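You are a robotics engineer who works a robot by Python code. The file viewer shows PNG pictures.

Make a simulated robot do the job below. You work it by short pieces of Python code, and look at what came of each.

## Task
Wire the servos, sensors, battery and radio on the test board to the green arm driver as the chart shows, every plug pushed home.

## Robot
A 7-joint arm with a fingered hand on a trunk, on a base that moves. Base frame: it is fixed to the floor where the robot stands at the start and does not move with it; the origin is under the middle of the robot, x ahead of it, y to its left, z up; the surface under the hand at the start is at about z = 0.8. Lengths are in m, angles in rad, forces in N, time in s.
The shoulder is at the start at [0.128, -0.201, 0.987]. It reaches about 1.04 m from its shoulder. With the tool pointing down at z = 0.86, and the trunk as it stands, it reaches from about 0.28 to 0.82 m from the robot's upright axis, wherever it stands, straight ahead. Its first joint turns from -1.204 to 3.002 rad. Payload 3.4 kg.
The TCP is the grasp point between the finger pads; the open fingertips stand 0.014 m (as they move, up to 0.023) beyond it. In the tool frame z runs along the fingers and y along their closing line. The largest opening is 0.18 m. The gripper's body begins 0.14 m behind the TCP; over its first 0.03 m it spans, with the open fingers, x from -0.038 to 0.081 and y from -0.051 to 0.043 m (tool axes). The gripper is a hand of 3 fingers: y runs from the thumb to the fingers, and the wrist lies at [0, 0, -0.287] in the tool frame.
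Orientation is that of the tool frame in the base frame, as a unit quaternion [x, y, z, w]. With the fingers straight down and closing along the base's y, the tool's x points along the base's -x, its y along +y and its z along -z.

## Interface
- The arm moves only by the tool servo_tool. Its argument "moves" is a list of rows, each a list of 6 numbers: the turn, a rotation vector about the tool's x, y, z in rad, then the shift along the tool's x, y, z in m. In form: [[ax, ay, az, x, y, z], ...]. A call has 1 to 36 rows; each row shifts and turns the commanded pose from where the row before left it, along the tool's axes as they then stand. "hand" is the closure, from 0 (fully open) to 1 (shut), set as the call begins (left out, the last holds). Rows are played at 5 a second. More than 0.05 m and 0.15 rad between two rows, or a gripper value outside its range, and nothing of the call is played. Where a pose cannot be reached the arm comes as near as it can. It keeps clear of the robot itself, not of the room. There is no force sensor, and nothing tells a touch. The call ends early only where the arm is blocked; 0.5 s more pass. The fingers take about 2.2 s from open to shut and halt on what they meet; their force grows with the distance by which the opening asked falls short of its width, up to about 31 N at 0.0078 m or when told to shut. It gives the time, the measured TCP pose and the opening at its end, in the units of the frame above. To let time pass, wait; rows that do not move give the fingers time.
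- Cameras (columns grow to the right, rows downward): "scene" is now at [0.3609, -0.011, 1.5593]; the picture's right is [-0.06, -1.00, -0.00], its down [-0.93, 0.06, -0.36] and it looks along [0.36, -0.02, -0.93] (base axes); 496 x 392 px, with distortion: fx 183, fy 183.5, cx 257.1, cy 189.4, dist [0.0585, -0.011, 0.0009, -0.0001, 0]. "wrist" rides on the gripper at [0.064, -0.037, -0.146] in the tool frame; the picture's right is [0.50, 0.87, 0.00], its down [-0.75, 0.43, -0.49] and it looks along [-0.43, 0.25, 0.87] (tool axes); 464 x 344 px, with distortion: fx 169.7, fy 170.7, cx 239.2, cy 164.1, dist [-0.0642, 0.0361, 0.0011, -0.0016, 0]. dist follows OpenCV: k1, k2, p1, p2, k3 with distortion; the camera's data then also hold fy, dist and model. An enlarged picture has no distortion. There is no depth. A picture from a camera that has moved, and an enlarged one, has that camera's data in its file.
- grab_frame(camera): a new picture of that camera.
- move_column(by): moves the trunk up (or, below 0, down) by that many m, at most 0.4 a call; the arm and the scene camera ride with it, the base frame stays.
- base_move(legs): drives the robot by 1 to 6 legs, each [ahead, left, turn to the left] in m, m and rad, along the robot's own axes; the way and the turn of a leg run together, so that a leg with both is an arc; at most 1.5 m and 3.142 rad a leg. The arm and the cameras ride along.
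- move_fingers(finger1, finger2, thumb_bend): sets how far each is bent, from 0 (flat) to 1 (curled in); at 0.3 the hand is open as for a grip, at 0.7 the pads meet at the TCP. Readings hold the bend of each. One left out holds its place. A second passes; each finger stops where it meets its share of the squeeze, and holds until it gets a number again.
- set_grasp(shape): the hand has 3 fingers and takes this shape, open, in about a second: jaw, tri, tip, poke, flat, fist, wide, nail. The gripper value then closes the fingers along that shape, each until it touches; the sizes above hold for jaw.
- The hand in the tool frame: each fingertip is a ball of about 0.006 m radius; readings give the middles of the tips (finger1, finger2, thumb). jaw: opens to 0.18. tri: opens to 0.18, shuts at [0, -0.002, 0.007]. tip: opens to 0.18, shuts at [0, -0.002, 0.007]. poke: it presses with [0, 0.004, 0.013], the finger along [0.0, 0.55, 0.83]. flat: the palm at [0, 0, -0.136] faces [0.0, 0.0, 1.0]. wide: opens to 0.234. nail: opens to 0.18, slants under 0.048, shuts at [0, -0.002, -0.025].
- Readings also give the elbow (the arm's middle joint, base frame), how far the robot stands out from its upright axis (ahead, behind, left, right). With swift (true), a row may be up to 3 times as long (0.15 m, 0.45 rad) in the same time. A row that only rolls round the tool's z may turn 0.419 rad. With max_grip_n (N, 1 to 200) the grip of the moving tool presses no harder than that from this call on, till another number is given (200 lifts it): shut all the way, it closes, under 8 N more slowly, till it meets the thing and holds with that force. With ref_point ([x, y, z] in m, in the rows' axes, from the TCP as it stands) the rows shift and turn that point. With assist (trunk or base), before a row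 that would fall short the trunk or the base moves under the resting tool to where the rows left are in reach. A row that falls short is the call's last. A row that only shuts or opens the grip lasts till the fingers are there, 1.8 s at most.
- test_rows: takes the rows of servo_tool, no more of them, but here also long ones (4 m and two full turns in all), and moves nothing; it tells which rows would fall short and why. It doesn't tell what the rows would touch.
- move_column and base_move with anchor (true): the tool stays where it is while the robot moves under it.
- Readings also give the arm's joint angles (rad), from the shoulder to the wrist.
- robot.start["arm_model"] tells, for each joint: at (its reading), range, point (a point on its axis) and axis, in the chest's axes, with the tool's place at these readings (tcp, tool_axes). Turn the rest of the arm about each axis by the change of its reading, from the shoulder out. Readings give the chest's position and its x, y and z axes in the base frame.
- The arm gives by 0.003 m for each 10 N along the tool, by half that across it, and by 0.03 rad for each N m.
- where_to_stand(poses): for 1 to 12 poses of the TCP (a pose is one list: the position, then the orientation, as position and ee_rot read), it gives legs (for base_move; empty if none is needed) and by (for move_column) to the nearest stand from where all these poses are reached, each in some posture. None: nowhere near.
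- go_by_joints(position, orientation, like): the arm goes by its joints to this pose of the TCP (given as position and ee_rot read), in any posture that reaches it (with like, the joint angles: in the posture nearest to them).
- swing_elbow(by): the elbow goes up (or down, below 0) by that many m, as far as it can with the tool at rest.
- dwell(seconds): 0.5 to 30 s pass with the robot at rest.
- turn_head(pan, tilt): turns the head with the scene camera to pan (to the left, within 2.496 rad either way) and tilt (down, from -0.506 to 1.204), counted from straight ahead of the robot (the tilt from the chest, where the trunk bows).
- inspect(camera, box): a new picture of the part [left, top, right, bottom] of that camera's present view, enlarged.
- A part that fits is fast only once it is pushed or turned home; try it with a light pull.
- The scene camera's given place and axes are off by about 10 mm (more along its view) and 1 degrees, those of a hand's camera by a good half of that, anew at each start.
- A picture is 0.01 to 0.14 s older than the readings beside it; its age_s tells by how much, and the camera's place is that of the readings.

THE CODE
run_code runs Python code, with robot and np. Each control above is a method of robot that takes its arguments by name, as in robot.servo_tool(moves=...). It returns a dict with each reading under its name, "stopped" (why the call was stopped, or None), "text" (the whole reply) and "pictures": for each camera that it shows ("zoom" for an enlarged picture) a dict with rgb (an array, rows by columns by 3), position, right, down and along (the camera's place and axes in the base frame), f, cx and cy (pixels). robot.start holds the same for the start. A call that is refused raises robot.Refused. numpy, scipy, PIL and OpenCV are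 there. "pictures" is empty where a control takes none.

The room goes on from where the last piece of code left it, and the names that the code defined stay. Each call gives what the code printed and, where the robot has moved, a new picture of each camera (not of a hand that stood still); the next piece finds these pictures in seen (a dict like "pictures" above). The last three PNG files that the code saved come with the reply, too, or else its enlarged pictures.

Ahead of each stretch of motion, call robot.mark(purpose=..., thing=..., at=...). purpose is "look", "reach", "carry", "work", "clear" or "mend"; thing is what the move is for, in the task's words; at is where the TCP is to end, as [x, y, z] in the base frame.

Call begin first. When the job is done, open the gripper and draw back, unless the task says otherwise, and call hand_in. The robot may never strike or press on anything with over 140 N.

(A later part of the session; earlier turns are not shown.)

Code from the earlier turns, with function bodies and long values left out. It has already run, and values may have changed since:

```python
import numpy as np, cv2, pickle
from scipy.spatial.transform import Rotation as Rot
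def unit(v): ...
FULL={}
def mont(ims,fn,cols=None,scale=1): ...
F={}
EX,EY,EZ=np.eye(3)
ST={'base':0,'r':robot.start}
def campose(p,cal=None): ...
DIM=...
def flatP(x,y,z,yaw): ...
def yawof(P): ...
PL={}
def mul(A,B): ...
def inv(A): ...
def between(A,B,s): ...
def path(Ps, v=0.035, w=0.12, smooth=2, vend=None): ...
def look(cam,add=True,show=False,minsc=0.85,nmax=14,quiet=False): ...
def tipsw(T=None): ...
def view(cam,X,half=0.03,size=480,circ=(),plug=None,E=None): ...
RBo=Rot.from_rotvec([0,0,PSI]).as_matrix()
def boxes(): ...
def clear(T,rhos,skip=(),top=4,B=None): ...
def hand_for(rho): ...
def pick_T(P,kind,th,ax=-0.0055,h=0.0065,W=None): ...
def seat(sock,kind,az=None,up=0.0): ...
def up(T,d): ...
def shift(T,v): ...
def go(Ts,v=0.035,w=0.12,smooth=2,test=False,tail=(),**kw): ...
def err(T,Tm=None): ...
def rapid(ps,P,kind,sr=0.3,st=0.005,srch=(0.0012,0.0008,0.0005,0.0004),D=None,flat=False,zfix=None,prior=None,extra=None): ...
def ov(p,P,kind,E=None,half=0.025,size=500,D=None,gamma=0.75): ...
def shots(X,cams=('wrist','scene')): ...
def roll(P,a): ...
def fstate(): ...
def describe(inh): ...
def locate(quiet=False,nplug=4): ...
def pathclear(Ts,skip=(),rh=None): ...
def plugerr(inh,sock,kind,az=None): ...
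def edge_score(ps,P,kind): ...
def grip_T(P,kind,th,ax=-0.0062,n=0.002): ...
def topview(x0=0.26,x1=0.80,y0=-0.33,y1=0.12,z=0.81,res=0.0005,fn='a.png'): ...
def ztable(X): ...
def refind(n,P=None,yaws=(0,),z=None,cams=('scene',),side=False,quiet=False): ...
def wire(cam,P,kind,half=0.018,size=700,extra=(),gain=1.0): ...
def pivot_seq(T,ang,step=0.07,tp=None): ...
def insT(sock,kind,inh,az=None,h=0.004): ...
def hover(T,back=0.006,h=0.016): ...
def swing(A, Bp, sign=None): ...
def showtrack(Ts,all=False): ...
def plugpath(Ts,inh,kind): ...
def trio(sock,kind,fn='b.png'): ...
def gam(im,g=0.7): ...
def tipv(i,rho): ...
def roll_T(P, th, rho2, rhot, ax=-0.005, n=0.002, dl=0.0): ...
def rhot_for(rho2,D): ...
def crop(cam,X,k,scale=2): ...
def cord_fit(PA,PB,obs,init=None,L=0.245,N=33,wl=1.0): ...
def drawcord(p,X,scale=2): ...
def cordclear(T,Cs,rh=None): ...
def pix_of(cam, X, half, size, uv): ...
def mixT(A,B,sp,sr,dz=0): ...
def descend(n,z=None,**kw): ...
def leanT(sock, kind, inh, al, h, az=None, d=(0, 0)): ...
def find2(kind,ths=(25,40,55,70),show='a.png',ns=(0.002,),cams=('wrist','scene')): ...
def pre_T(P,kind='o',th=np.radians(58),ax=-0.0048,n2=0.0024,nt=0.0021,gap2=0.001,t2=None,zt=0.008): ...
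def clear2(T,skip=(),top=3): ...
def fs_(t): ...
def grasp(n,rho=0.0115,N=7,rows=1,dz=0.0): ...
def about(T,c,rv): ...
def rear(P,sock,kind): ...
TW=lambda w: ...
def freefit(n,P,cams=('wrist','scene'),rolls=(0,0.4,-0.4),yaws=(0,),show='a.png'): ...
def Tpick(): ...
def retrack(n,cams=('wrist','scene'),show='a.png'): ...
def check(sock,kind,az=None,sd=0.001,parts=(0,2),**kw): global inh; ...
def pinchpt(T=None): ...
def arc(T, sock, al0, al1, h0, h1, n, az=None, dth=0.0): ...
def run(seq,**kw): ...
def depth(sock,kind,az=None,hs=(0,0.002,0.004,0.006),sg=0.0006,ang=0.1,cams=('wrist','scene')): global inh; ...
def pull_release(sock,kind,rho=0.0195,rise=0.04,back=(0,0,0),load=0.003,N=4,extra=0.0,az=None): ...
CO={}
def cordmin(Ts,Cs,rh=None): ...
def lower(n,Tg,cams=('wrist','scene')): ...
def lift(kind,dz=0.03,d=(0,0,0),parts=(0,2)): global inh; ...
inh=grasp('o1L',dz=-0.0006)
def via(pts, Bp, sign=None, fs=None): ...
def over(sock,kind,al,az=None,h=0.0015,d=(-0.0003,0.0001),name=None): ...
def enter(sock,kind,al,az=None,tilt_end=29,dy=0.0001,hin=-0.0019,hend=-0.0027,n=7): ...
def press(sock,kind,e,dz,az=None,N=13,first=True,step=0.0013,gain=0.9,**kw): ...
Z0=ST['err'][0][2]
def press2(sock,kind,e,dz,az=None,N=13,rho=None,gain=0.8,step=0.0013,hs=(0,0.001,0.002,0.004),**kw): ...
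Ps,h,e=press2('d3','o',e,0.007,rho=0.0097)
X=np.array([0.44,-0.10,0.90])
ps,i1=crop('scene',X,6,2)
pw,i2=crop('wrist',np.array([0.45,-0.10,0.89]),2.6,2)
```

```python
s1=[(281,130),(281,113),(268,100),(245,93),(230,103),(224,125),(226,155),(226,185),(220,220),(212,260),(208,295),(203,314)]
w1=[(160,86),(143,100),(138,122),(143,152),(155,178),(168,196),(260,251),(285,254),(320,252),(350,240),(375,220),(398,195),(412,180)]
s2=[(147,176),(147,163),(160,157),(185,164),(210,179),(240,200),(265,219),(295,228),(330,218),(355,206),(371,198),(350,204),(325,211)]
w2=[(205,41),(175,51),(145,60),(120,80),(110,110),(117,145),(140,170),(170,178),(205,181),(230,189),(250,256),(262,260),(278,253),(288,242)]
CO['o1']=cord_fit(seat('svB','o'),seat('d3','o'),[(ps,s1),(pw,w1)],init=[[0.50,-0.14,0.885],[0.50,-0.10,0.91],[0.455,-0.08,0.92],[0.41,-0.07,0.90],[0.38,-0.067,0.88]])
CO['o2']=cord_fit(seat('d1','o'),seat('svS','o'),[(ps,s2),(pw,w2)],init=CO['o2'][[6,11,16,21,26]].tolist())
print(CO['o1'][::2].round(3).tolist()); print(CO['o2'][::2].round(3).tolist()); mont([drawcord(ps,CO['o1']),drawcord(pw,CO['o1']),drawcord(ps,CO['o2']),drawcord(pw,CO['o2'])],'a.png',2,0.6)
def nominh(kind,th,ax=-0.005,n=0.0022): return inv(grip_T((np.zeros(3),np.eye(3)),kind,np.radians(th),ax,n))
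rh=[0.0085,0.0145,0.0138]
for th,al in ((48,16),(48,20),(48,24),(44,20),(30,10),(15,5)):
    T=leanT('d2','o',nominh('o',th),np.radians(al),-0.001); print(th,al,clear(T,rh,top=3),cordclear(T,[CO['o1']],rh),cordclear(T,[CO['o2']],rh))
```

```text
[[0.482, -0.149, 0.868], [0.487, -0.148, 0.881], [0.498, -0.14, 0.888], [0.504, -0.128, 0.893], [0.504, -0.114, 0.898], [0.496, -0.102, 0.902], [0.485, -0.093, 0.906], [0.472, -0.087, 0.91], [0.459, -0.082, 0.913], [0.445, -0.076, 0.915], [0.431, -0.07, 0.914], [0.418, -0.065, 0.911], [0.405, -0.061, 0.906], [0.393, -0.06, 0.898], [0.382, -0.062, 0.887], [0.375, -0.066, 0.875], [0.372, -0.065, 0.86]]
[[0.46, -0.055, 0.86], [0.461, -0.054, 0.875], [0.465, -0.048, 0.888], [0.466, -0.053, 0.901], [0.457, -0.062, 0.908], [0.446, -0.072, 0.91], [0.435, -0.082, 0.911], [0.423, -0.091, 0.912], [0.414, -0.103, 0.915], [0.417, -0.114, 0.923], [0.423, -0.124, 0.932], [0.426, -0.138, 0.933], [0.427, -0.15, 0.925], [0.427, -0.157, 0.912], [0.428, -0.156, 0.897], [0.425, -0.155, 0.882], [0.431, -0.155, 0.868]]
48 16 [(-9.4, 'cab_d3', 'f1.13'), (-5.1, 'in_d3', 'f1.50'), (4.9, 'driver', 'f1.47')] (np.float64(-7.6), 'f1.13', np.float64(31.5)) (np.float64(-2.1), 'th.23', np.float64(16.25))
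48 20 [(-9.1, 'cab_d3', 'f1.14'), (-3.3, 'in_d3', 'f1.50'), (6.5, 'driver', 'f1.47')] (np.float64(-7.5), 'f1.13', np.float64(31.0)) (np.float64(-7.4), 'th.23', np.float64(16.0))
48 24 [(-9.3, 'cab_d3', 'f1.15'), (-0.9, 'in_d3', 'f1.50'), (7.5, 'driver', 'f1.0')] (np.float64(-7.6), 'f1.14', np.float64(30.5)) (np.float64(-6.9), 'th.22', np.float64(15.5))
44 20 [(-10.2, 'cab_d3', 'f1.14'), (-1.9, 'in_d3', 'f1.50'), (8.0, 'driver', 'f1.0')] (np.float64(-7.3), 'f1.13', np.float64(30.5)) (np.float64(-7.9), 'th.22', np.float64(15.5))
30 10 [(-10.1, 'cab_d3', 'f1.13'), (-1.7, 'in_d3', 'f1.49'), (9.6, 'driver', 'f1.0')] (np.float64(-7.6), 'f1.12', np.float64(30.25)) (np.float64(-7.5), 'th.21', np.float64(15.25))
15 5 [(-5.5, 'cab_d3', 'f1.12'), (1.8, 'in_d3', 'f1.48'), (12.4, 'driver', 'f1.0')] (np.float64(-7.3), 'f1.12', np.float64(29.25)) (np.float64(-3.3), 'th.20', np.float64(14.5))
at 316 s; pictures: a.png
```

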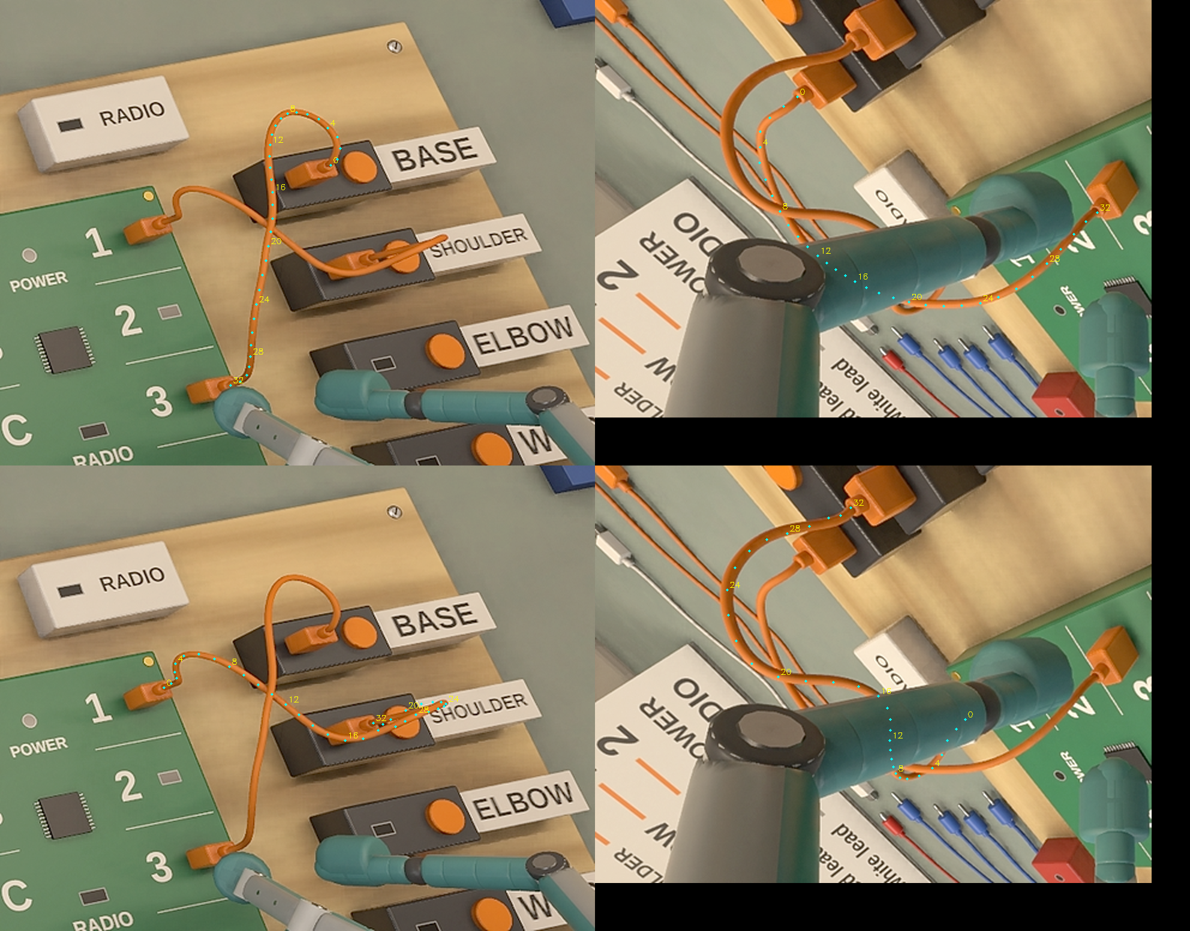

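```python
ims=[]
for n in('o3R','o3L','o4R','o4L'): ims+=refind(n,cams=('scene',))
mont(ims,'a.png')
TH=np.radians(48); Tg=pick_T(PL['o3R'],'o',TH,ax=-0.0058,h=0.0068); H=hover(Tg,0.002,0.011); A=ST['tool']; print(clear(Tg,[0.0185]*3,skip=('o3R',)))
f,an,ro=swing(A,H); print(np.degrees([an,ro]))
Ts=[(A[0]+[0,0,0.05],f(0.04)),(np.array([0.42,-0.09,0.99]),f(0.22)),(np.array([0.53,-0.15,0.975]),f(0.52)),(np.array([0.65,-0.22,0.915]),f(0.85)),(H[0]+[0,0.003,0.035],f(0.99)),H]
print(pathclear(Ts),cordmin(Ts,list(CO.values()))); showtrack(Ts); print(go(Ts,v=0.04,w=0.13,test=True),len(path([A]+Ts,0.04,0.13)))
```

```text
o3R [ 0.7057 -0.2527  0.8045] -1.429 [186] 176 0.29
o3L [0.6747 0.0113 0.8049] 1.816 [179] 168 0.55
o4R [ 0.7454 -0.2797  0.8045] -1.418 [188] 178 0.44
o4L [ 0.7068 -0.0158  0.8049] 1.737 [180] 171 0.57
[(-0.6, 'table', 'f2.0'), (26.0, 'o4R', 'th.0'), (43.9, 'w1R', 'th.50'), (66.5, 'board', 'f2.30')]
[  48.5501 -103.9042]
(((6.6, 'o3R', 'f2.0'), 54), 55) (29.0, 'f2.0', 0)
[-0.65  2.36  0.72  0.98 -1.75  1.38 -0.54] 0.0 elbow [ 0.329 -0.078  1.114] wrist [ 0.678 -0.056  1.041]
max ik err mm 0.0
every row is in reach 19
at 316 s; pictures: scene, wrist, a.png
```

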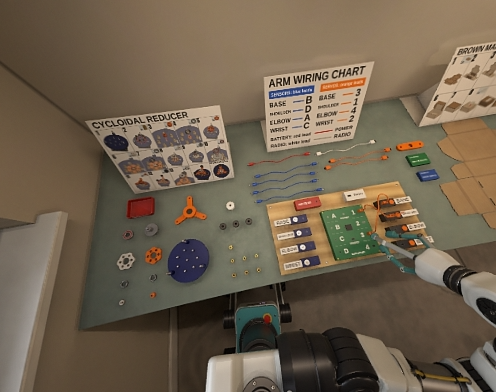

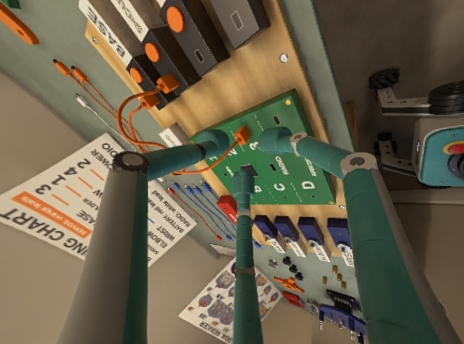

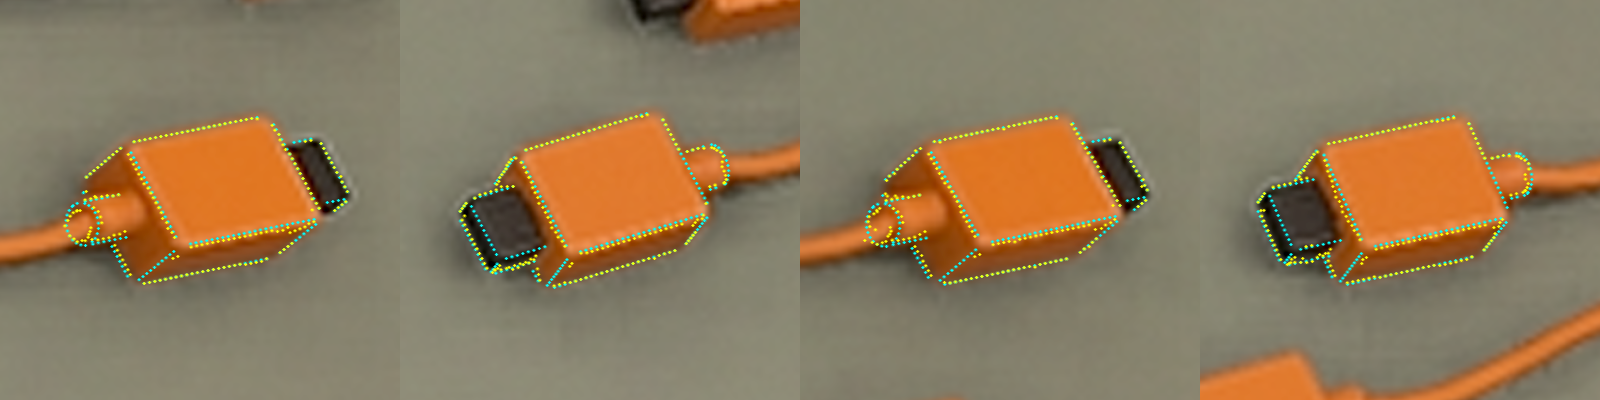

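```python
def reach(n,Ts,H,Tg,thing,rho=0.0182,v=0.04,w=0.13,split=None,emin=0.95,cams=('wrist','scene')):
    robot.mark(purpose='reach',thing=thing,at=[float(x) for x in Tg[0]]); seq=path([ST['tool']]+Ts,v,w)
    if split:
        run(seq[:split],hand=hand_for(rho),max_grip_n=7); e=ST['r']['elbow']; print('elbow',e)
        if e[2]<emin and e[0]>0.1: print('LOW ELBOW'); return False
        run(seq[split:])
    else: run(seq,hand=hand_for(rho),max_grip_n=7)
    locate(); look('scene',add=False,quiet=True); err(H); fstate(); retrack(n,cams); return True
reach('o3R',Ts,H,Tg,'orange lead of the WRIST servo: plug for driver socket 2',split=10)
```

```text
rows 10 t 318.6 read-cmd mm [-0.4  3.   0.9] mrad [4. 1. 5.] gap 0.0257 bend [0.65, 0.64, 0.64] elbow z 1.0596
elbow [0.1728, -0.1886, 1.0596]
rows 9 t 321.0 read-cmd mm [-1.6  2.9 -0. ] mrad [ 1. -1.  7.] gap 0.0257 bend [0.65, 0.64, 0.64] elbow z 1.0622
locate 0 ['link', 'gbox1', 'gbox2', 'o3R', 'o4R'] rms 0.41 sd [0.57 0.4  0.72] vis-read mm [ 1.2 -0.  -0.7] mrad [ 0. -1. -1.]
tool-aim mm [ 1.19 -0.39  1.34] mrad [-2. -6.  9.]
t 321.0 bend [0.65, 0.64, 0.64] rho [18.3, 19.0, 19.0] lat [-0.7, -0.0, 0.1] z [6.9 7.2 6.9]
o3R moved [0.1 0.2 0.4] yaw -1.433 pitch -0.2 roll 3.5 [176, 53] 160
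tips in plug mm [[11.9, 3.7, 31.1], [-8.1, -14.7, 13.1], [-8.7, 18.2, 11.6]]
at 321 s; pictures: scene, wrist, a.png
```

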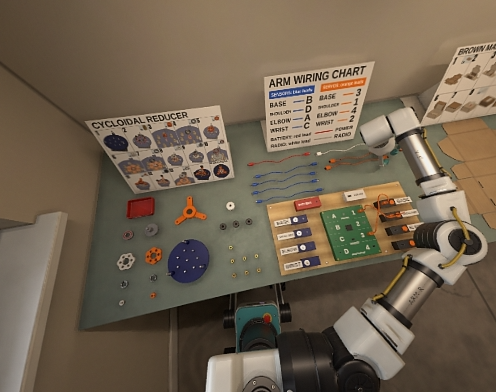

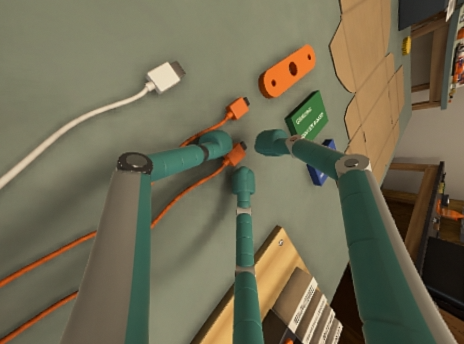

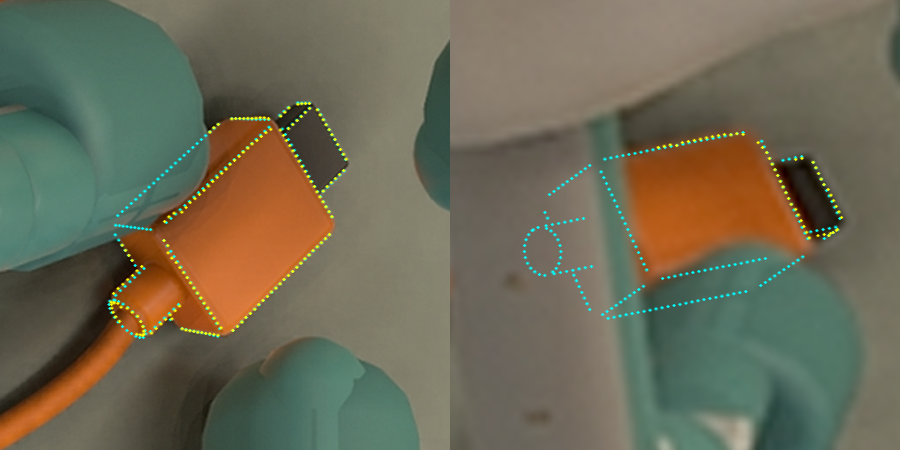

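```python
def flatten(n):
    P=PL[n]; D=DIM[n[0]]; PL[n]=flatP(P[0][0],P[0][1],ztable(P[0])+D.get('T',D['W'])/2+0.0002,yawof(P))
def take(n,th,thing,to,ax=-0.0058,h=0.0062,rho=0.0115,nmax=3.6):
    global inh
    flatten(n); k=n[0]; Tg=pick_T(PL[n],k,th,ax=ax,h=h); q=lower(n,Tg)
    if q[1:,2].mean()<nmax and -8.6<q[1:,0].min() and abs(q[1,1]+q[2,1])<3.2:
        inh=grasp(n,rho=rho,dz=-0.0005); d=np.linalg.norm(tipsw()[1]-tipsw()[2])*1e3-DIM[k]['W']*1e3
        if 6<d<10.8:
            robot.mark(purpose='carry',thing=thing,at=[float(x) for x in insT(to,k,inh)[0]]); lift(k); return True
    print('NOT TAKEN'); return False
take('o3R',TH,'orange lead of the WRIST servo: plug for driver socket 2','d2')
```

```text
rows 4 t 321.9 read-cmd mm [0.2 4.3 2. ] mrad [ 1. -6.  4.] gap 0.0257 bend [0.65, 0.64, 0.64] elbow z 1.0579
locate 0 ['link', 'gbox1', 'gbox2', 'svlB', 'svlS', 'o3R', 'o4R'] rms 0.44 sd [0.27 0.33 0.48] vis-read mm [ 0.7 -1.1 -0.5] mrad [-1. -0.  0.]
tool-aim mm [1.36 0.35 2.25] mrad [-2. -5. -1.]
t 321.9 bend [0.65, 0.64, 0.64] rho [18.3, 19.0, 19.0] lat [-0.7, -0.0, 0.1] z [6.9 7.2 6.9]
o3R moved [ 0.  -0.1 -0.1] yaw -1.439 pitch -0.0 roll -0.4 [190, 78] 188
tips in plug mm [[13.1, 2.0, 21.0], [-7.2, -15.0, 2.0], [-7.6, 17.9, 2.6]]
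tips over table [26.1  7.2  7.6]
rows 1 t 322.7 read-cmd mm [0.5 4.2 0.2] mrad [-0.  1.  2.] gap 0.0181 bend [0.7, 0.67, 0.66] elbow z 1.0594
t 322.7 bend [0.7, 0.67, 0.66] rho [5.4, 12.9, 12.6] lat [0.5, -1.9, -0.0] z [4.8 6.3 5.7]
locate 0 ['link', 'gbox1', 'gbox2', 'svlB', 'o4R'] rms 0.4 sd [0.51 0.46 0.64] vis-read mm [ 0.4 -1.1 -1. ] mrad [3. 1. 1.]
pinch dist 23.1 tips h [16.2  8.3  7.7]
inh [92, 63] scores [(95, np.float64(0.3)), (95, np.float64(0.3)), (94, np.float64(0.3)), (74, np.float64(0.1)), (66, np.float64(0.4)), (61, np.float64(0.3))] moved mm [2.  1.1 0.1] deg [-5.7  1.1  4.1]
theta 46.9 z in plug [ 0.68  0.03 -0.73] tips in plug mm [[0.0, -1.4, 10.9], [-7.1, -11.7, 1.7], [-7.1, 11.3, 3.5]]
lowest mm -0.7
rows 6 t 324.4 read-cmd mm [ 0.7  3.2 -1.5] mrad [2. 2. 2.] gap 0.016 bend [0.7, 0.66, 0.66] elbow z 1.0713
t 324.4 bend [0.7, 0.66, 0.66] rho [7.2, 14.8, 14.0] lat [0.1, -0.3, 0.4] z [5.5 7.4 7.5]
locate 0 ['link', 'gbox1', 'gbox2', 'svlB', 'svlS', 'svlE', 'o4R'] rms 0.32 sd [0.3  0.45 0.48] vis-read mm [-0.5 -0.4 -0.4] mrad [0. 1. 1.]
inh [103, 51] scores [(97, np.float64(0.6)), (95, np.float64(0.5)), (94, np.float64(0.6)), (93, np.float64(0.6)), (93, np.float64(0.6)), (93, np.float64(0.7))] moved mm [-0.9 -0.  -1.2] deg [ 2.   2.8 -5.7]
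pinch 25.3 theta 44.5 z in plug [ 0.71  0.07 -0.7 ] tips in plug mm [[2.2, -0.5, 13.0], [-6.0, -12.9, 0.5], [-6.5, 12.4, 2.6]]
at 324 s; pictures: scene, wrist, a.png
```

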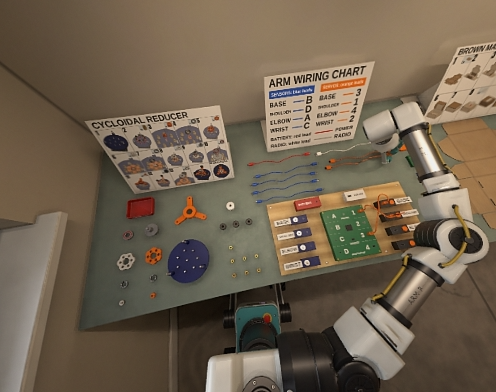

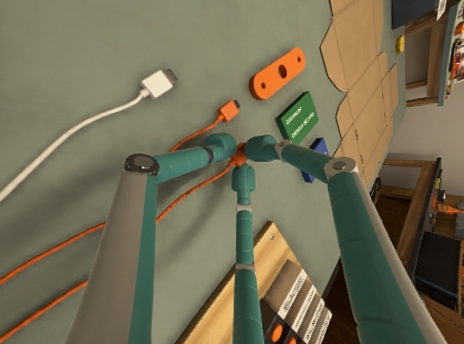

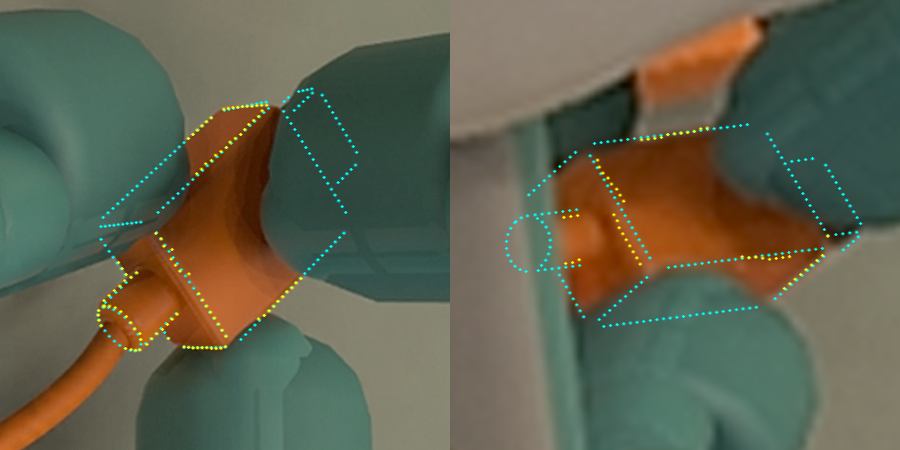

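```python
Bd=boxes()['driver']; F['scrE']=np.r_[(Bd[0]+RBo@[0.092+0.0025,0.02,0])[:2],F['d1'][2]]; print(F['scrE'])
Bp=leanT('scrE','o',inh,0,0.007); e=mul(Bp,inh)[0]
Ts=via([[0.70,-0.24,0.865],[0.665,-0.17,0.905],[0.615,-0.085,0.92],[0.555,-0.005,0.92],[0.505,0.025,0.90],e+[0,0,0.018]],Bp)
print(pathclear(Ts),plugpath(Ts,inh,'o'),cordmin(Ts,list(CO.values()))); showtrack(Ts); print(go(Ts,v=0.028,w=0.12,test=True),len(path([ST['tool']]+Ts,0.028,0.12)))
print(clear2(leanT('scrE','o',inh,0,-0.0025)))
T=pivot_seq(leanT('scrE','o',inh,0,-0.0025),np.radians(25))[-1]; print(cordclear(T,list(CO.values())))
```

```text
[0.4783 0.0316 0.8343]
swing, roll [ 54. 112.]
(((10.3, 'driver', 'f1.47'), 45), 46) (0.007, 'driver', 23, 24) (40.1, 'th.19', 38)
[-0.01  1.25  0.97  2.43 -1.81  1.53  1.58] 0.0 elbow [ 0.056 -0.198  0.891] wrist [0.265 0.029 1.07 ]
max ik err mm 0.0
every row is in reach 22
[(1.6, 'driver', 'f1.47'), (14.9, 'driver', 'f2.0'), (15.4, 'driver', 'th.0')]
(np.float64(38.0), 'th.22', np.float64(5.25))
at 324 s; pictures: scene, wrist
```

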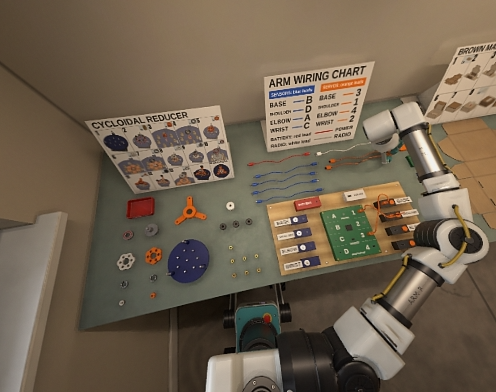

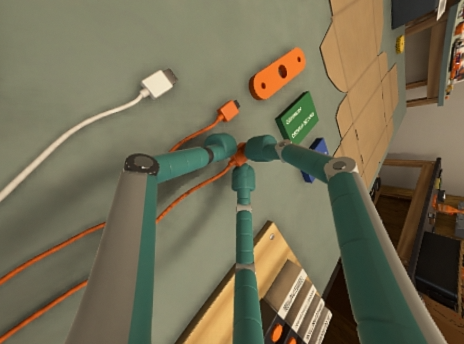

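```python
AL=np.radians(12); Bp=leanT('scrE','o',inh,AL,0.007); e=mul(Bp,inh)[0]
Ts=via([[0.70,-0.24,0.865],[0.665,-0.17,0.905],[0.615,-0.085,0.92],[0.555,-0.005,0.92],[0.505,0.028,0.90],e+[0,0,0.018]],Bp)
go(Ts,v=0.028,w=0.12); fstate(); e=check('scrE','o',sd=0.001)
edge=[(Bd[0]+Bd[1]@[0.092,y,Bd[2][2]],0.0003) for y in np.arange(-0.02,0.07,0.01)]
mont([gam(view('wrist',F['scrE'],0.04,600,circ=edge)),gam(view('scene',F['scrE'],0.05,600,circ=edge))],'b.png'); im=topview(0.40,0.80,-0.2,0.14,0.805,0.0006,'c.png')
```

```text
swing, roll [ 47. 106.]
rows 21 t 329.2 read-cmd mm [-1.9  3.2  1.9] mrad [ 5. -0.  5.] gap 0.0164 bend [0.7, 0.66, 0.66] elbow z 0.9946
t 329.2 bend [0.7, 0.66, 0.66] rho [7.2, 14.4, 14.0] lat [0.1, -1.0, 0.4] z [5.5 7.  7.5]
locate 6 [] rms 0.56 sd [0.13 0.08 0.11] vis-read mm [ 0.5 -0.1 -1.7] mrad [0. 1. 1.]
inh [83, 77] scores [(103, np.float64(0.0)), (102, np.float64(-0.0)), (102, np.float64(-0.0)), (101, np.float64(-0.1)), (101, np.float64(-0.0)), (100, np.float64(0.0))] moved mm [ 0.7 -0.4  0.6] deg [-1.2 -5.7  2. ]
pinch 25.3 theta 50.1 z in plug [ 0.64  0.07 -0.76] tips in plug mm [[2.8, -0.5, 12.2], [-6.7, -12.4, 1.2], [-6.5, 12.9, 3.0]]
rear off mm [4.3  1.24] gap if upright 14.95
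scrE tip off mm [-3.92  0.44] tip h 8.97 face h 15.63 tilt/yaw deg [-1.5 17.9  1.7]
at 330 s; pictures: scene, wrist, a.png, b.png, c.png
```

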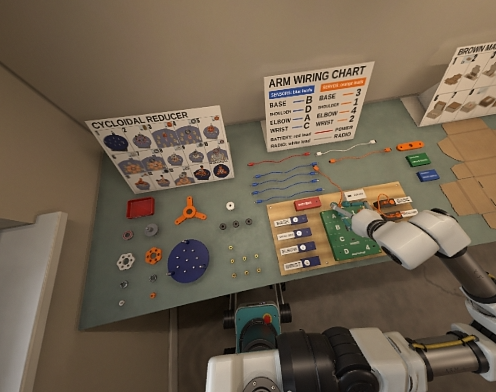

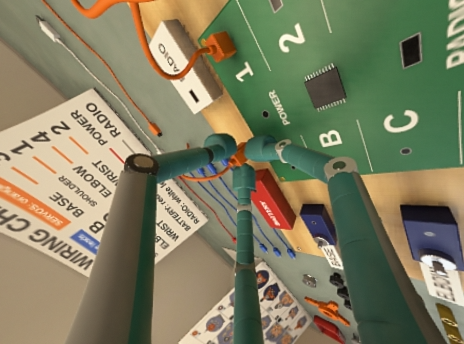

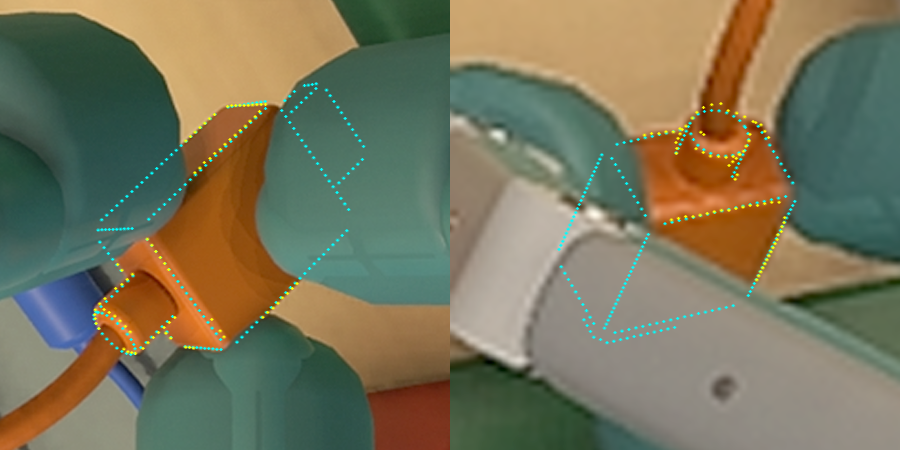

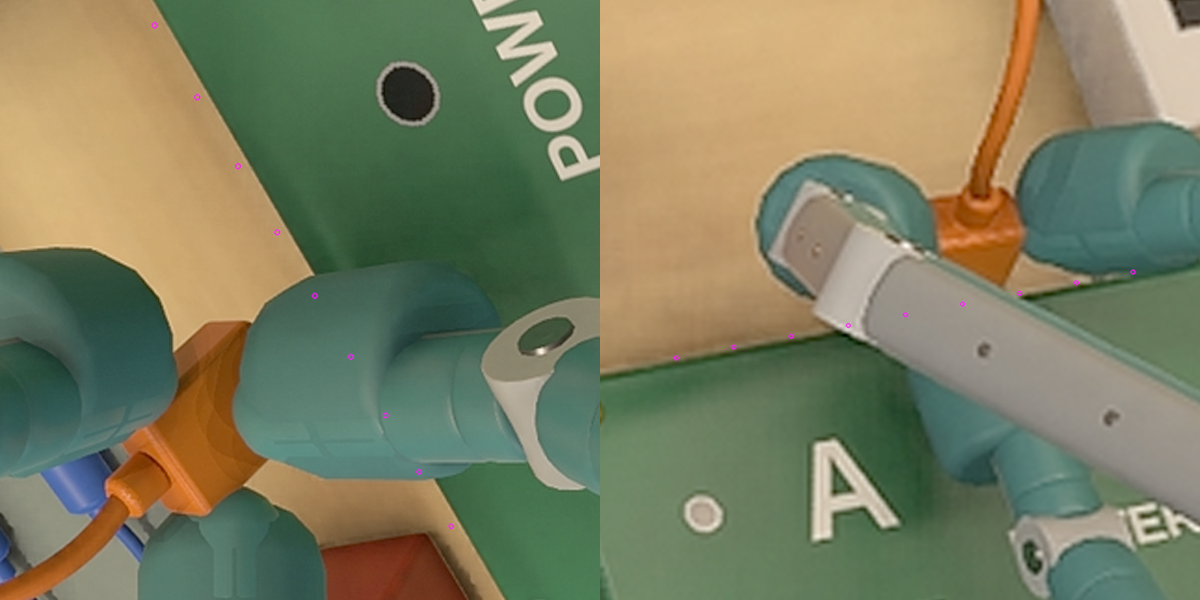

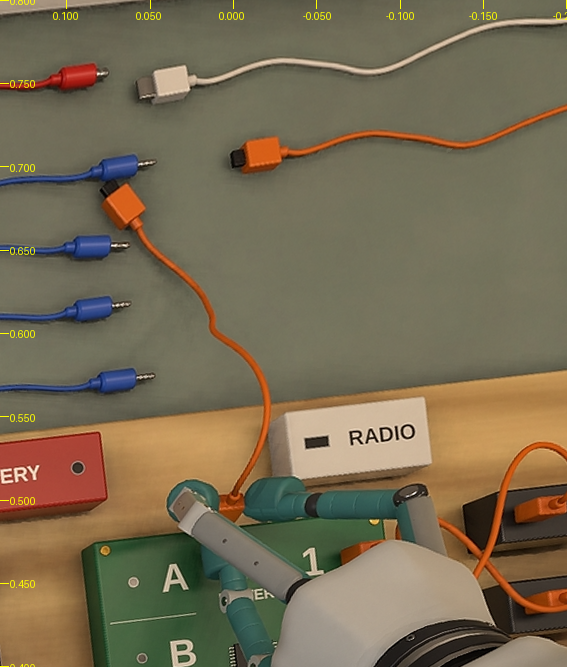

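```python
robot.mark(purpose='carry',thing='orange plug: steepen it in the fingers for socket 2',at=[float(x) for x in leanT('scrE','o',inh,0,0)[0]])
F['scrE']=F['scrE']-RBo[:,0]*0.0015; al=np.radians(17)
seq=[leanT('scrE','o',inh,al,h,d=(x,0)) for h,x in ((0.005,0.0015),(0.001,0.002),(-0.002,0.0015),(-0.003,0.0003))]
dth=np.arccos(-seq[-1][1][2,2])-np.radians(20); seq+=arc(seq[-1],'scrE',al,np.radians(-3),-0.003,-0.003,6,None,dth); print(clear2(seq[3]),clear2(seq[-1]))
seq+=[shift(seq[-1],RBo@[0.001,0,0.003]),shift(seq[-1],RBo@[0.0,0,0.009]),shift(seq[-1],RBo@[-0.004,0,0.014])]
run(seq); fstate()
def repivot(inh,ang):
    tp=np.array(ST['r']['fingertips']); c=(tp[1]+tp[2])/2; ax=unit(tp[2]-tp[1])
    if np.cross(ax,inh[1][:,0])[2]<0: ax=-ax
    return about(inh,c,ax*ang)
inh=repivot(inh,np.radians(29)); describe(inh); e=check('scrE','o',sd=0.001,rots=(0.06,0.12,0))
```

```text
[(6.3, 'driver', 'f1.47'), (15.4, 'driver', 'th.0'), (16.1, 'driver', 'f2.0')] [(12.3, 'driver', 'f1.0'), (15.3, 'driver', 'f2.0'), (15.8, 'driver', 'th.0')]
rows 13 t 333.1 read-cmd mm [-1.7  2.1  0.1] mrad [-2.  1.  1.] gap 0.0165 bend [0.7, 0.66, 0.66] elbow z 1.0207
t 333.1 bend [0.7, 0.66, 0.66] rho [7.2, 15.3, 14.0] lat [0.1, -0.3, 0.4] z [5.5 7.  7.5]
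theta 21.1 z in plug [ 0.93  0.02 -0.36] tips in plug mm [[-3.5, -0.5, 15.6], [-7.5, -12.7, 0.5], [-6.5, 12.9, 3.0]]
locate 9 [] rms 0.49 sd [0.12 0.09 0.07] vis-read mm [ 0.2  0.8 -2.2] mrad [ 2. -1.  1.]
inh [91, 11] scores [(65, np.float64(-0.9)), (64, np.float64(-0.9)), (64, np.float64(-0.9)), (64, np.float64(-0.9)), (63, np.float64(-0.9)), (63, np.float64(-0.8))] moved mm [-0.3  0.3  0.9] deg [ 0.5 -9.8 -3.5]
pinch 25.7 theta 31.2 z in plug [ 0.86  0.07 -0.51] tips in plug mm [[-0.6, -0.8, 15.1], [-6.4, -13.4, 0.9], [-6.5, 12.2, 3.0]]
rear off mm [-4.01 -0.98] gap if upright 16.4
scrE tip off mm [-9.18 -0.8 ] tip h 9.67 face h 16.54 tilt/yaw deg [ 0.2 11.1 -1.4]
at 333 s; pictures: scene, wrist, a.png
```

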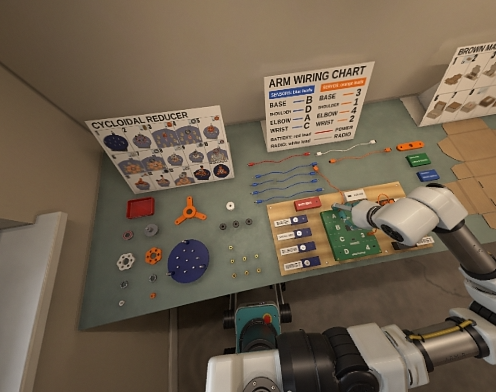

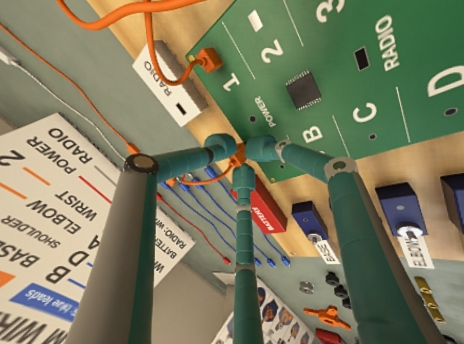

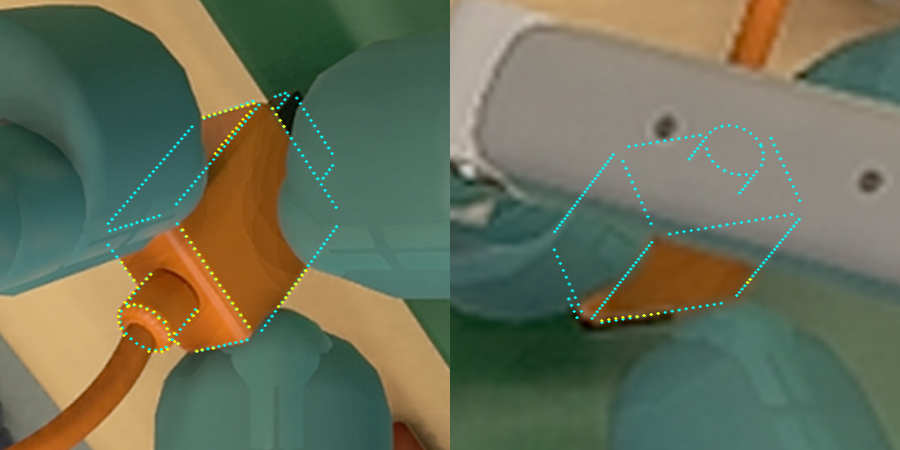

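```python
def scanfit(kind,angs=(-10,-5,0,5,10,15),cams=('wrist','scene'),parts=(0,1,2),sd=0.0007):
    global inh
    ST['parts']=parts; P=mul(ST['tool'],inh); ps=shots(P[0],cams); v=unit(P[0]-campose(FULL['wrist'])[1]); piv=np.array([-0.005,0,0.002]); o=[]
    for p in ps: p.pop('occ',None)
    ex=lambda Q:np.full(16,(Q[0]+Q[1]@piv-P[0]-P[1]@piv)@v/sd/4)
    for a in angs:
        for ro in ((-0.07,0,0.07) if kind in'ow' else (0,)):
            S=roll(mul(ST['tool'],repivot(inh,np.radians(-a))),ro); Pc,info,E=rapid(ps,S,kind,sr=0.1,st=0.003,extra=ex); o.append((edge_score(ps,Pc,kind),Pc,info,E))
    o.sort(key=lambda a:-a[0]); print([(round(a[0]),round(np.degrees(np.arccos(a[1][1][:,0]@ST['tool'][1][:,2])))) for a in o[:10]]); sc,Pc,info,E=o[0]; inh=mul(inv(ST['tool']),Pc); describe(inh)
    mont([ov(p,Pc,kind,e,0.022,450) for p,e in zip(ps,E)]+[wire('wrist',Pc,kind,0.02,450,gain=1.5)],'a.png')
scanfit('o'); plugerr(inh,'scrE','o')
```

```text
[(74, 31), (73, 31), (73, 31), (73, 31), (73, 31), (72, 31), (72, 31), (71, 31), (71, 31), (71, 31)]
theta 31.3 z in plug [ 0.85  0.07 -0.51] tips in plug mm [[-0.6, -0.8, 15.0], [-6.3, -13.5, 0.9], [-6.6, 12.2, 2.9]]
scrE tip off mm [-9.26 -0.76] tip h 9.69 face h 16.56 tilt/yaw deg [ 0.5 11.2 -1.6]
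at 333 s; pictures: a.png
```

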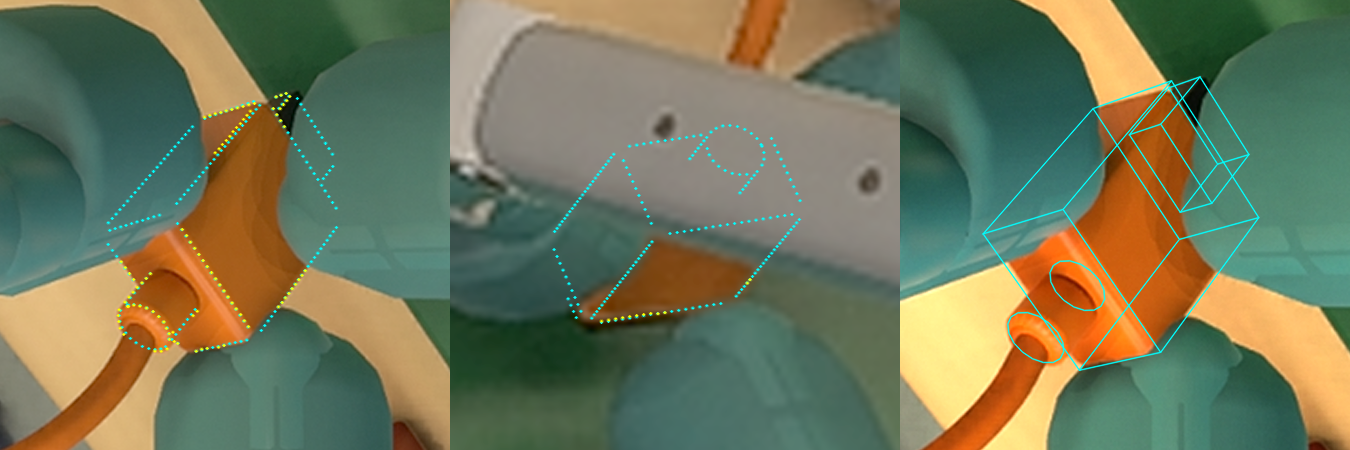

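```python
AL=np.radians(15); Bp=leanT('d2','o',inh,AL,0.007); A=ST['tool']
Ts=[(Bp[0]+RBo@[0.025,0.07,0.005],between(A,Bp,0.7)[1]),shift(Bp,RBo@[0.002,0.04,0.003]),Bp]
print([clear2(T,top=1) for T in path([A]+Ts,0.015,0.1)]); print(clear2(leanT('d2','o',inh,AL,-0.002)),clear2(leanT('d2','o',repivot(inh,AL),0,-0.009)))
print(go(Ts,v=0.015,w=0.08,test=True))
robot.mark(purpose='carry',thing='orange lead of the WRIST servo: plug for driver socket 2',at=[float(x) for x in Bp[0]])
go(Ts,v=0.015,w=0.08); fstate(); e=check('d2','o',sd=0.0007,rots=(0.06,0.12,0),parts=(0,1,2)); trio('d2','o')
```

```text
[[(24.5, 'driver', 'f1.0')], [(25.3, 'driver', 'f1.0')], [(26.1, 'driver', 'f1.0')], [(26.3, 'driver', 'f1.0')], [(25.8, 'driver', 'f1.0')], [(25.0, 'driver', 'f1.0')], [(21.0, 'cab_d3', 'f1.50')], [(8.4, 'cab_d3', 'f1.50')], [(1.6, 'cab_d3', 'f1.50')], [(0.3, 'cab_d3', 'f1.50')]]
[(-5.4, 'cab_d3', 'f1.13'), (4.0, 'in_d3', 'f1.49'), (13.0, 'driver', 'f1.0')] [(-6.9, 'cab_d3', 'f1.11'), (-5.0, 'in_d3', 'f1.49'), (6.3, 'driver', 'f1.0')]
every row is in reach
rows 10 t 335.6 read-cmd mm [-2.1  3.2 -1.9] mrad [ 2. -0. -3.] gap 0.0159 bend [0.7, 0.67, 0.66] elbow z 0.9768
t 335.6 bend [0.7, 0.67, 0.66] rho [7.2, 14.5, 14.0] lat [0.1, -2.5, 0.4] z [5.5 7.2 7.5]
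locate 7 [] rms 0.6 sd [0.21 0.12 0.11] vis-read mm [0.5 0.2 0.2] mrad [ 3. -1.  3.]
inh [93, 21] scores [(73, np.float64(0.0)), (72, np.float64(-0.3)), (71, np.float64(-0.0)), (69, np.float64(-0.1)), (69, np.float64(-0.1)), (69, np.float64(-0.1))] moved mm [ 0.8 -0.3  0.9] deg [-3.5 -5.2  4.2]
pinch 26.2 theta 36.0 z in plug [ 0.81  0.04 -0.59] tips in plug mm [[-0.1, -1.4, 14.2], [-6.5, -13.3, 1.6], [-6.2, 12.8, 3.5]]
rear off mm [6.66 1.42] gap if upright 13.46
d2 tip off mm [-2.46 -0.48] tip h 7.43 face h 13.99 tilt/yaw deg [-3.4 20.   3.9]
at 336 s; pictures: scene, wrist, a.png, b.png
```

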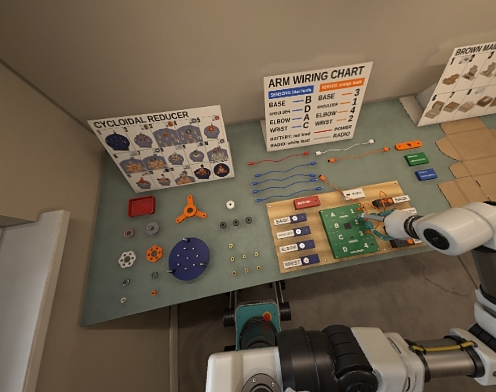

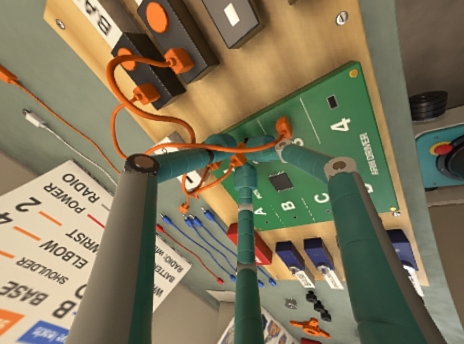

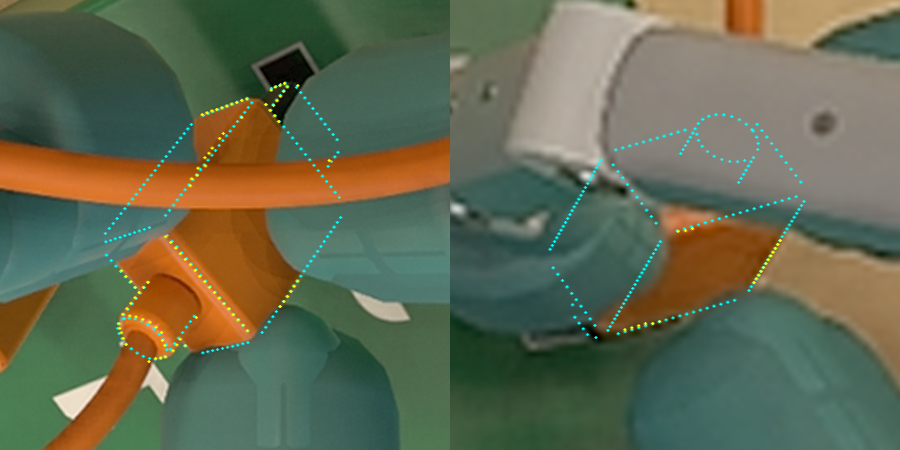

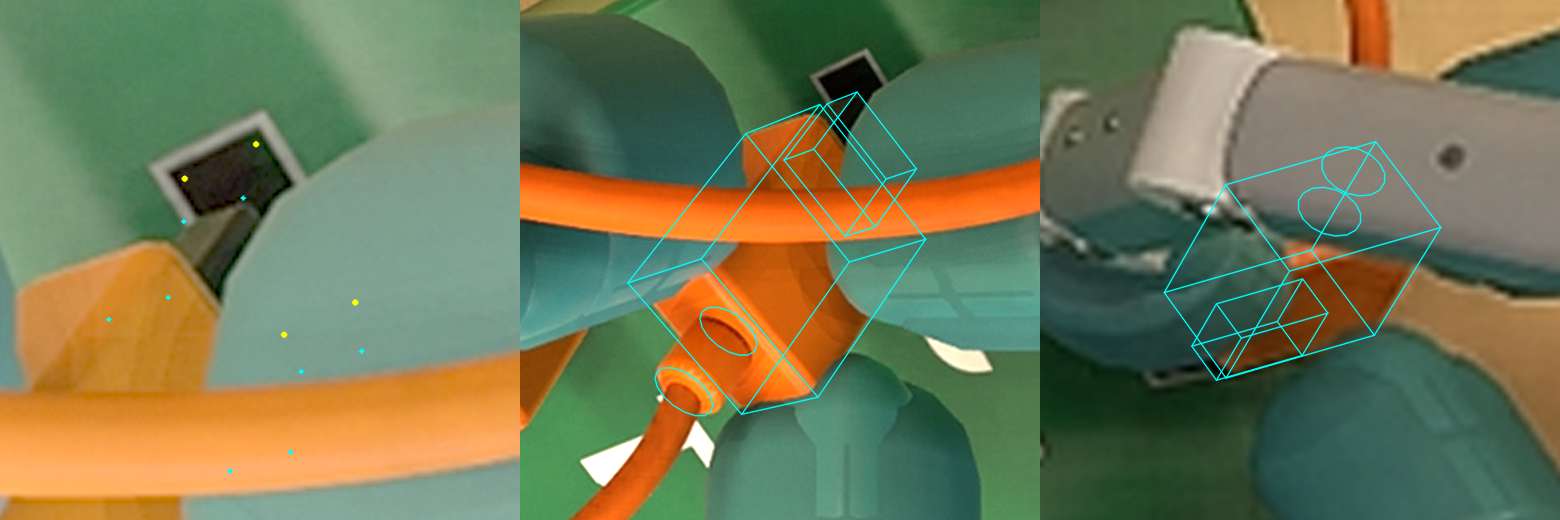

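```python
def over(sock,kind,al,az=None,h=0.0015,d=(-0.0003,0.0001),name=None,parts=(0,2)):
    T1=leanT(sock,kind,inh,al,h,az,d); robot.mark(purpose='work',thing='push plug into '+(name or sock),at=[float(x) for x in insT(sock,kind,inh,az,h=0)[0]])
    go([up(T1,0.002),T1],v=0.004,w=0.04,smooth=1); fstate(); e=check(sock,kind,az,sd=0.0007,parts=parts); print(clear2(ST['tool'])); trio(sock,kind); return e
AL=np.radians(18); e=over('d2','o',AL,name='driver socket 2',parts=(0,1,2))
```

```text
rows 5 t 337.0 read-cmd mm [ 0.1  1.7 -0.4] mrad [-4. -1.  2.] gap 0.0159 bend [0.7, 0.67, 0.66] elbow z 0.9732
t 337.0 bend [0.7, 0.67, 0.66] rho [7.2, 14.5, 14.0] lat [0.1, -2.5, 0.4] z [5.5 7.2 7.5]
locate 9 [] rms 0.67 sd [0.08 0.07 0.09] vis-read mm [-0.9  1.  -1.6] mrad [ 3. -2.  2.]
inh [98, 29] scores [(76, np.float64(-0.2)), (72, np.float64(-0.2)), (71, np.float64(-0.3)), (71, np.float64(-0.3)), (70, np.float64(-0.2)), (70, np.float64(-0.2))] moved mm [-0.1  0.2  0.1] deg [-2.3  2.8  0.4]
pinch 26.2 theta 33.2 z in plug [ 0.84  0.06 -0.54] tips in plug mm [[-0.8, -2.1, 13.9], [-6.6, -13.5, 0.6], [-6.2, 12.5, 3.5]]
rear off mm [ 8.21 -0.71] gap if upright 8.29
d2 tip off mm [ 1.19 -1.02] tip h 0.99 face h 7.75 tilt/yaw deg [-0.3 15.2  2.6]
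[(-2.9, 'cab_d3', 'f1.13'), (7.1, 'in_d3', 'f1.49'), (15.9, 'driver', 'f1.0')]
at 337 s; pictures: scene, wrist, a.png, b.png
```

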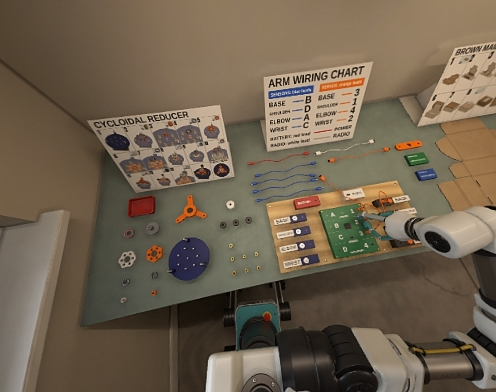

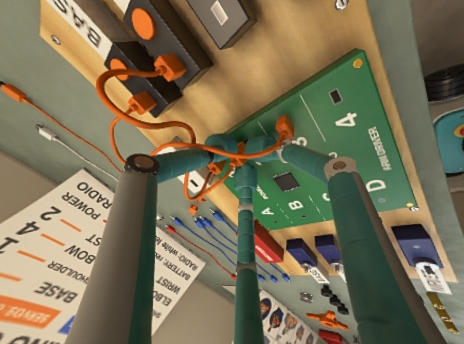

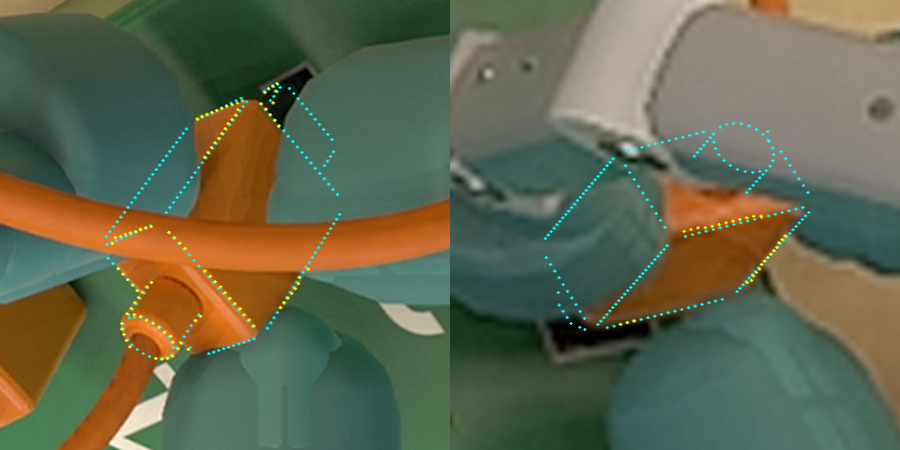

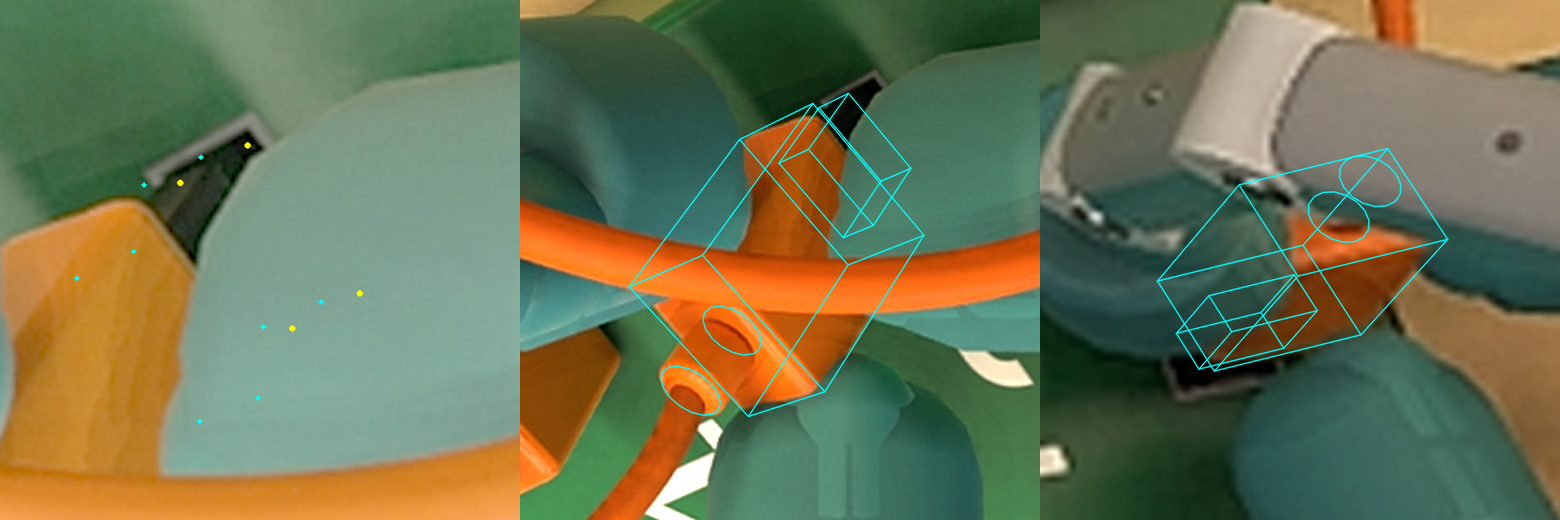

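```python
dl=(np.array([-0.1,0.2,0.1])*1e-3,Rot.from_rotvec(np.radians([-2.3,2.8,0.4])).as_matrix()); old=mul(inh,inv(dl)); inh=between(old,inh,0.2); plugerr(inh,'d2','o')
Ps,h,e=enter('d2','o',AL,tilt_end=9,hin=-0.0017,hend=-0.0021)
```

```text
d2 tip off mm [ 0.6  -0.78] tip h 1.08 face h 7.76 tilt/yaw deg [-0.3 17.4  0.7]
rows 11 t 339.6 read-cmd mm [-0.3  2.2 -1.3] mrad [ 5. -3.  4.] gap 0.0159 bend [0.7, 0.67, 0.66] elbow z 0.9914
t 339.6 bend [0.7, 0.67, 0.66] rho [7.2, 14.5, 14.0] lat [0.1, -2.5, 0.4] z [5.5 7.2 7.5]
locate 9 [] rms 0.37 sd [0.09 0.08 0.1 ] vis-read mm [-1.3  0.4 -1. ] mrad [-0. -3.  2.]
d2 seated: face h mm 6.37 off [0.41 0.45] tilt/yaw [ 1.1 -2.4 -0.4] [72, 61] scores [(91, np.float64(6.4)), (91, np.float64(6.4)), (91, np.float64(6.4)), (89, np.float64(6.4))]
rear off mm [-0.7  -0.07] gap if upright 6.36
theta 7.5 z in plug [ 0.99  0.06 -0.12] tips in plug mm [[-5.8, -1.6, 16.5], [-5.0, -13.5, 2.4], [-6.1, 12.6, 4.2]]
[(-4.5, 'cab_d3', 'f1.50'), (3.1, 'in_d3', 'f1.47'), (15.6, 'driver', 'f1.0')]
at 340 s; pictures: scene, wrist, a.png
```

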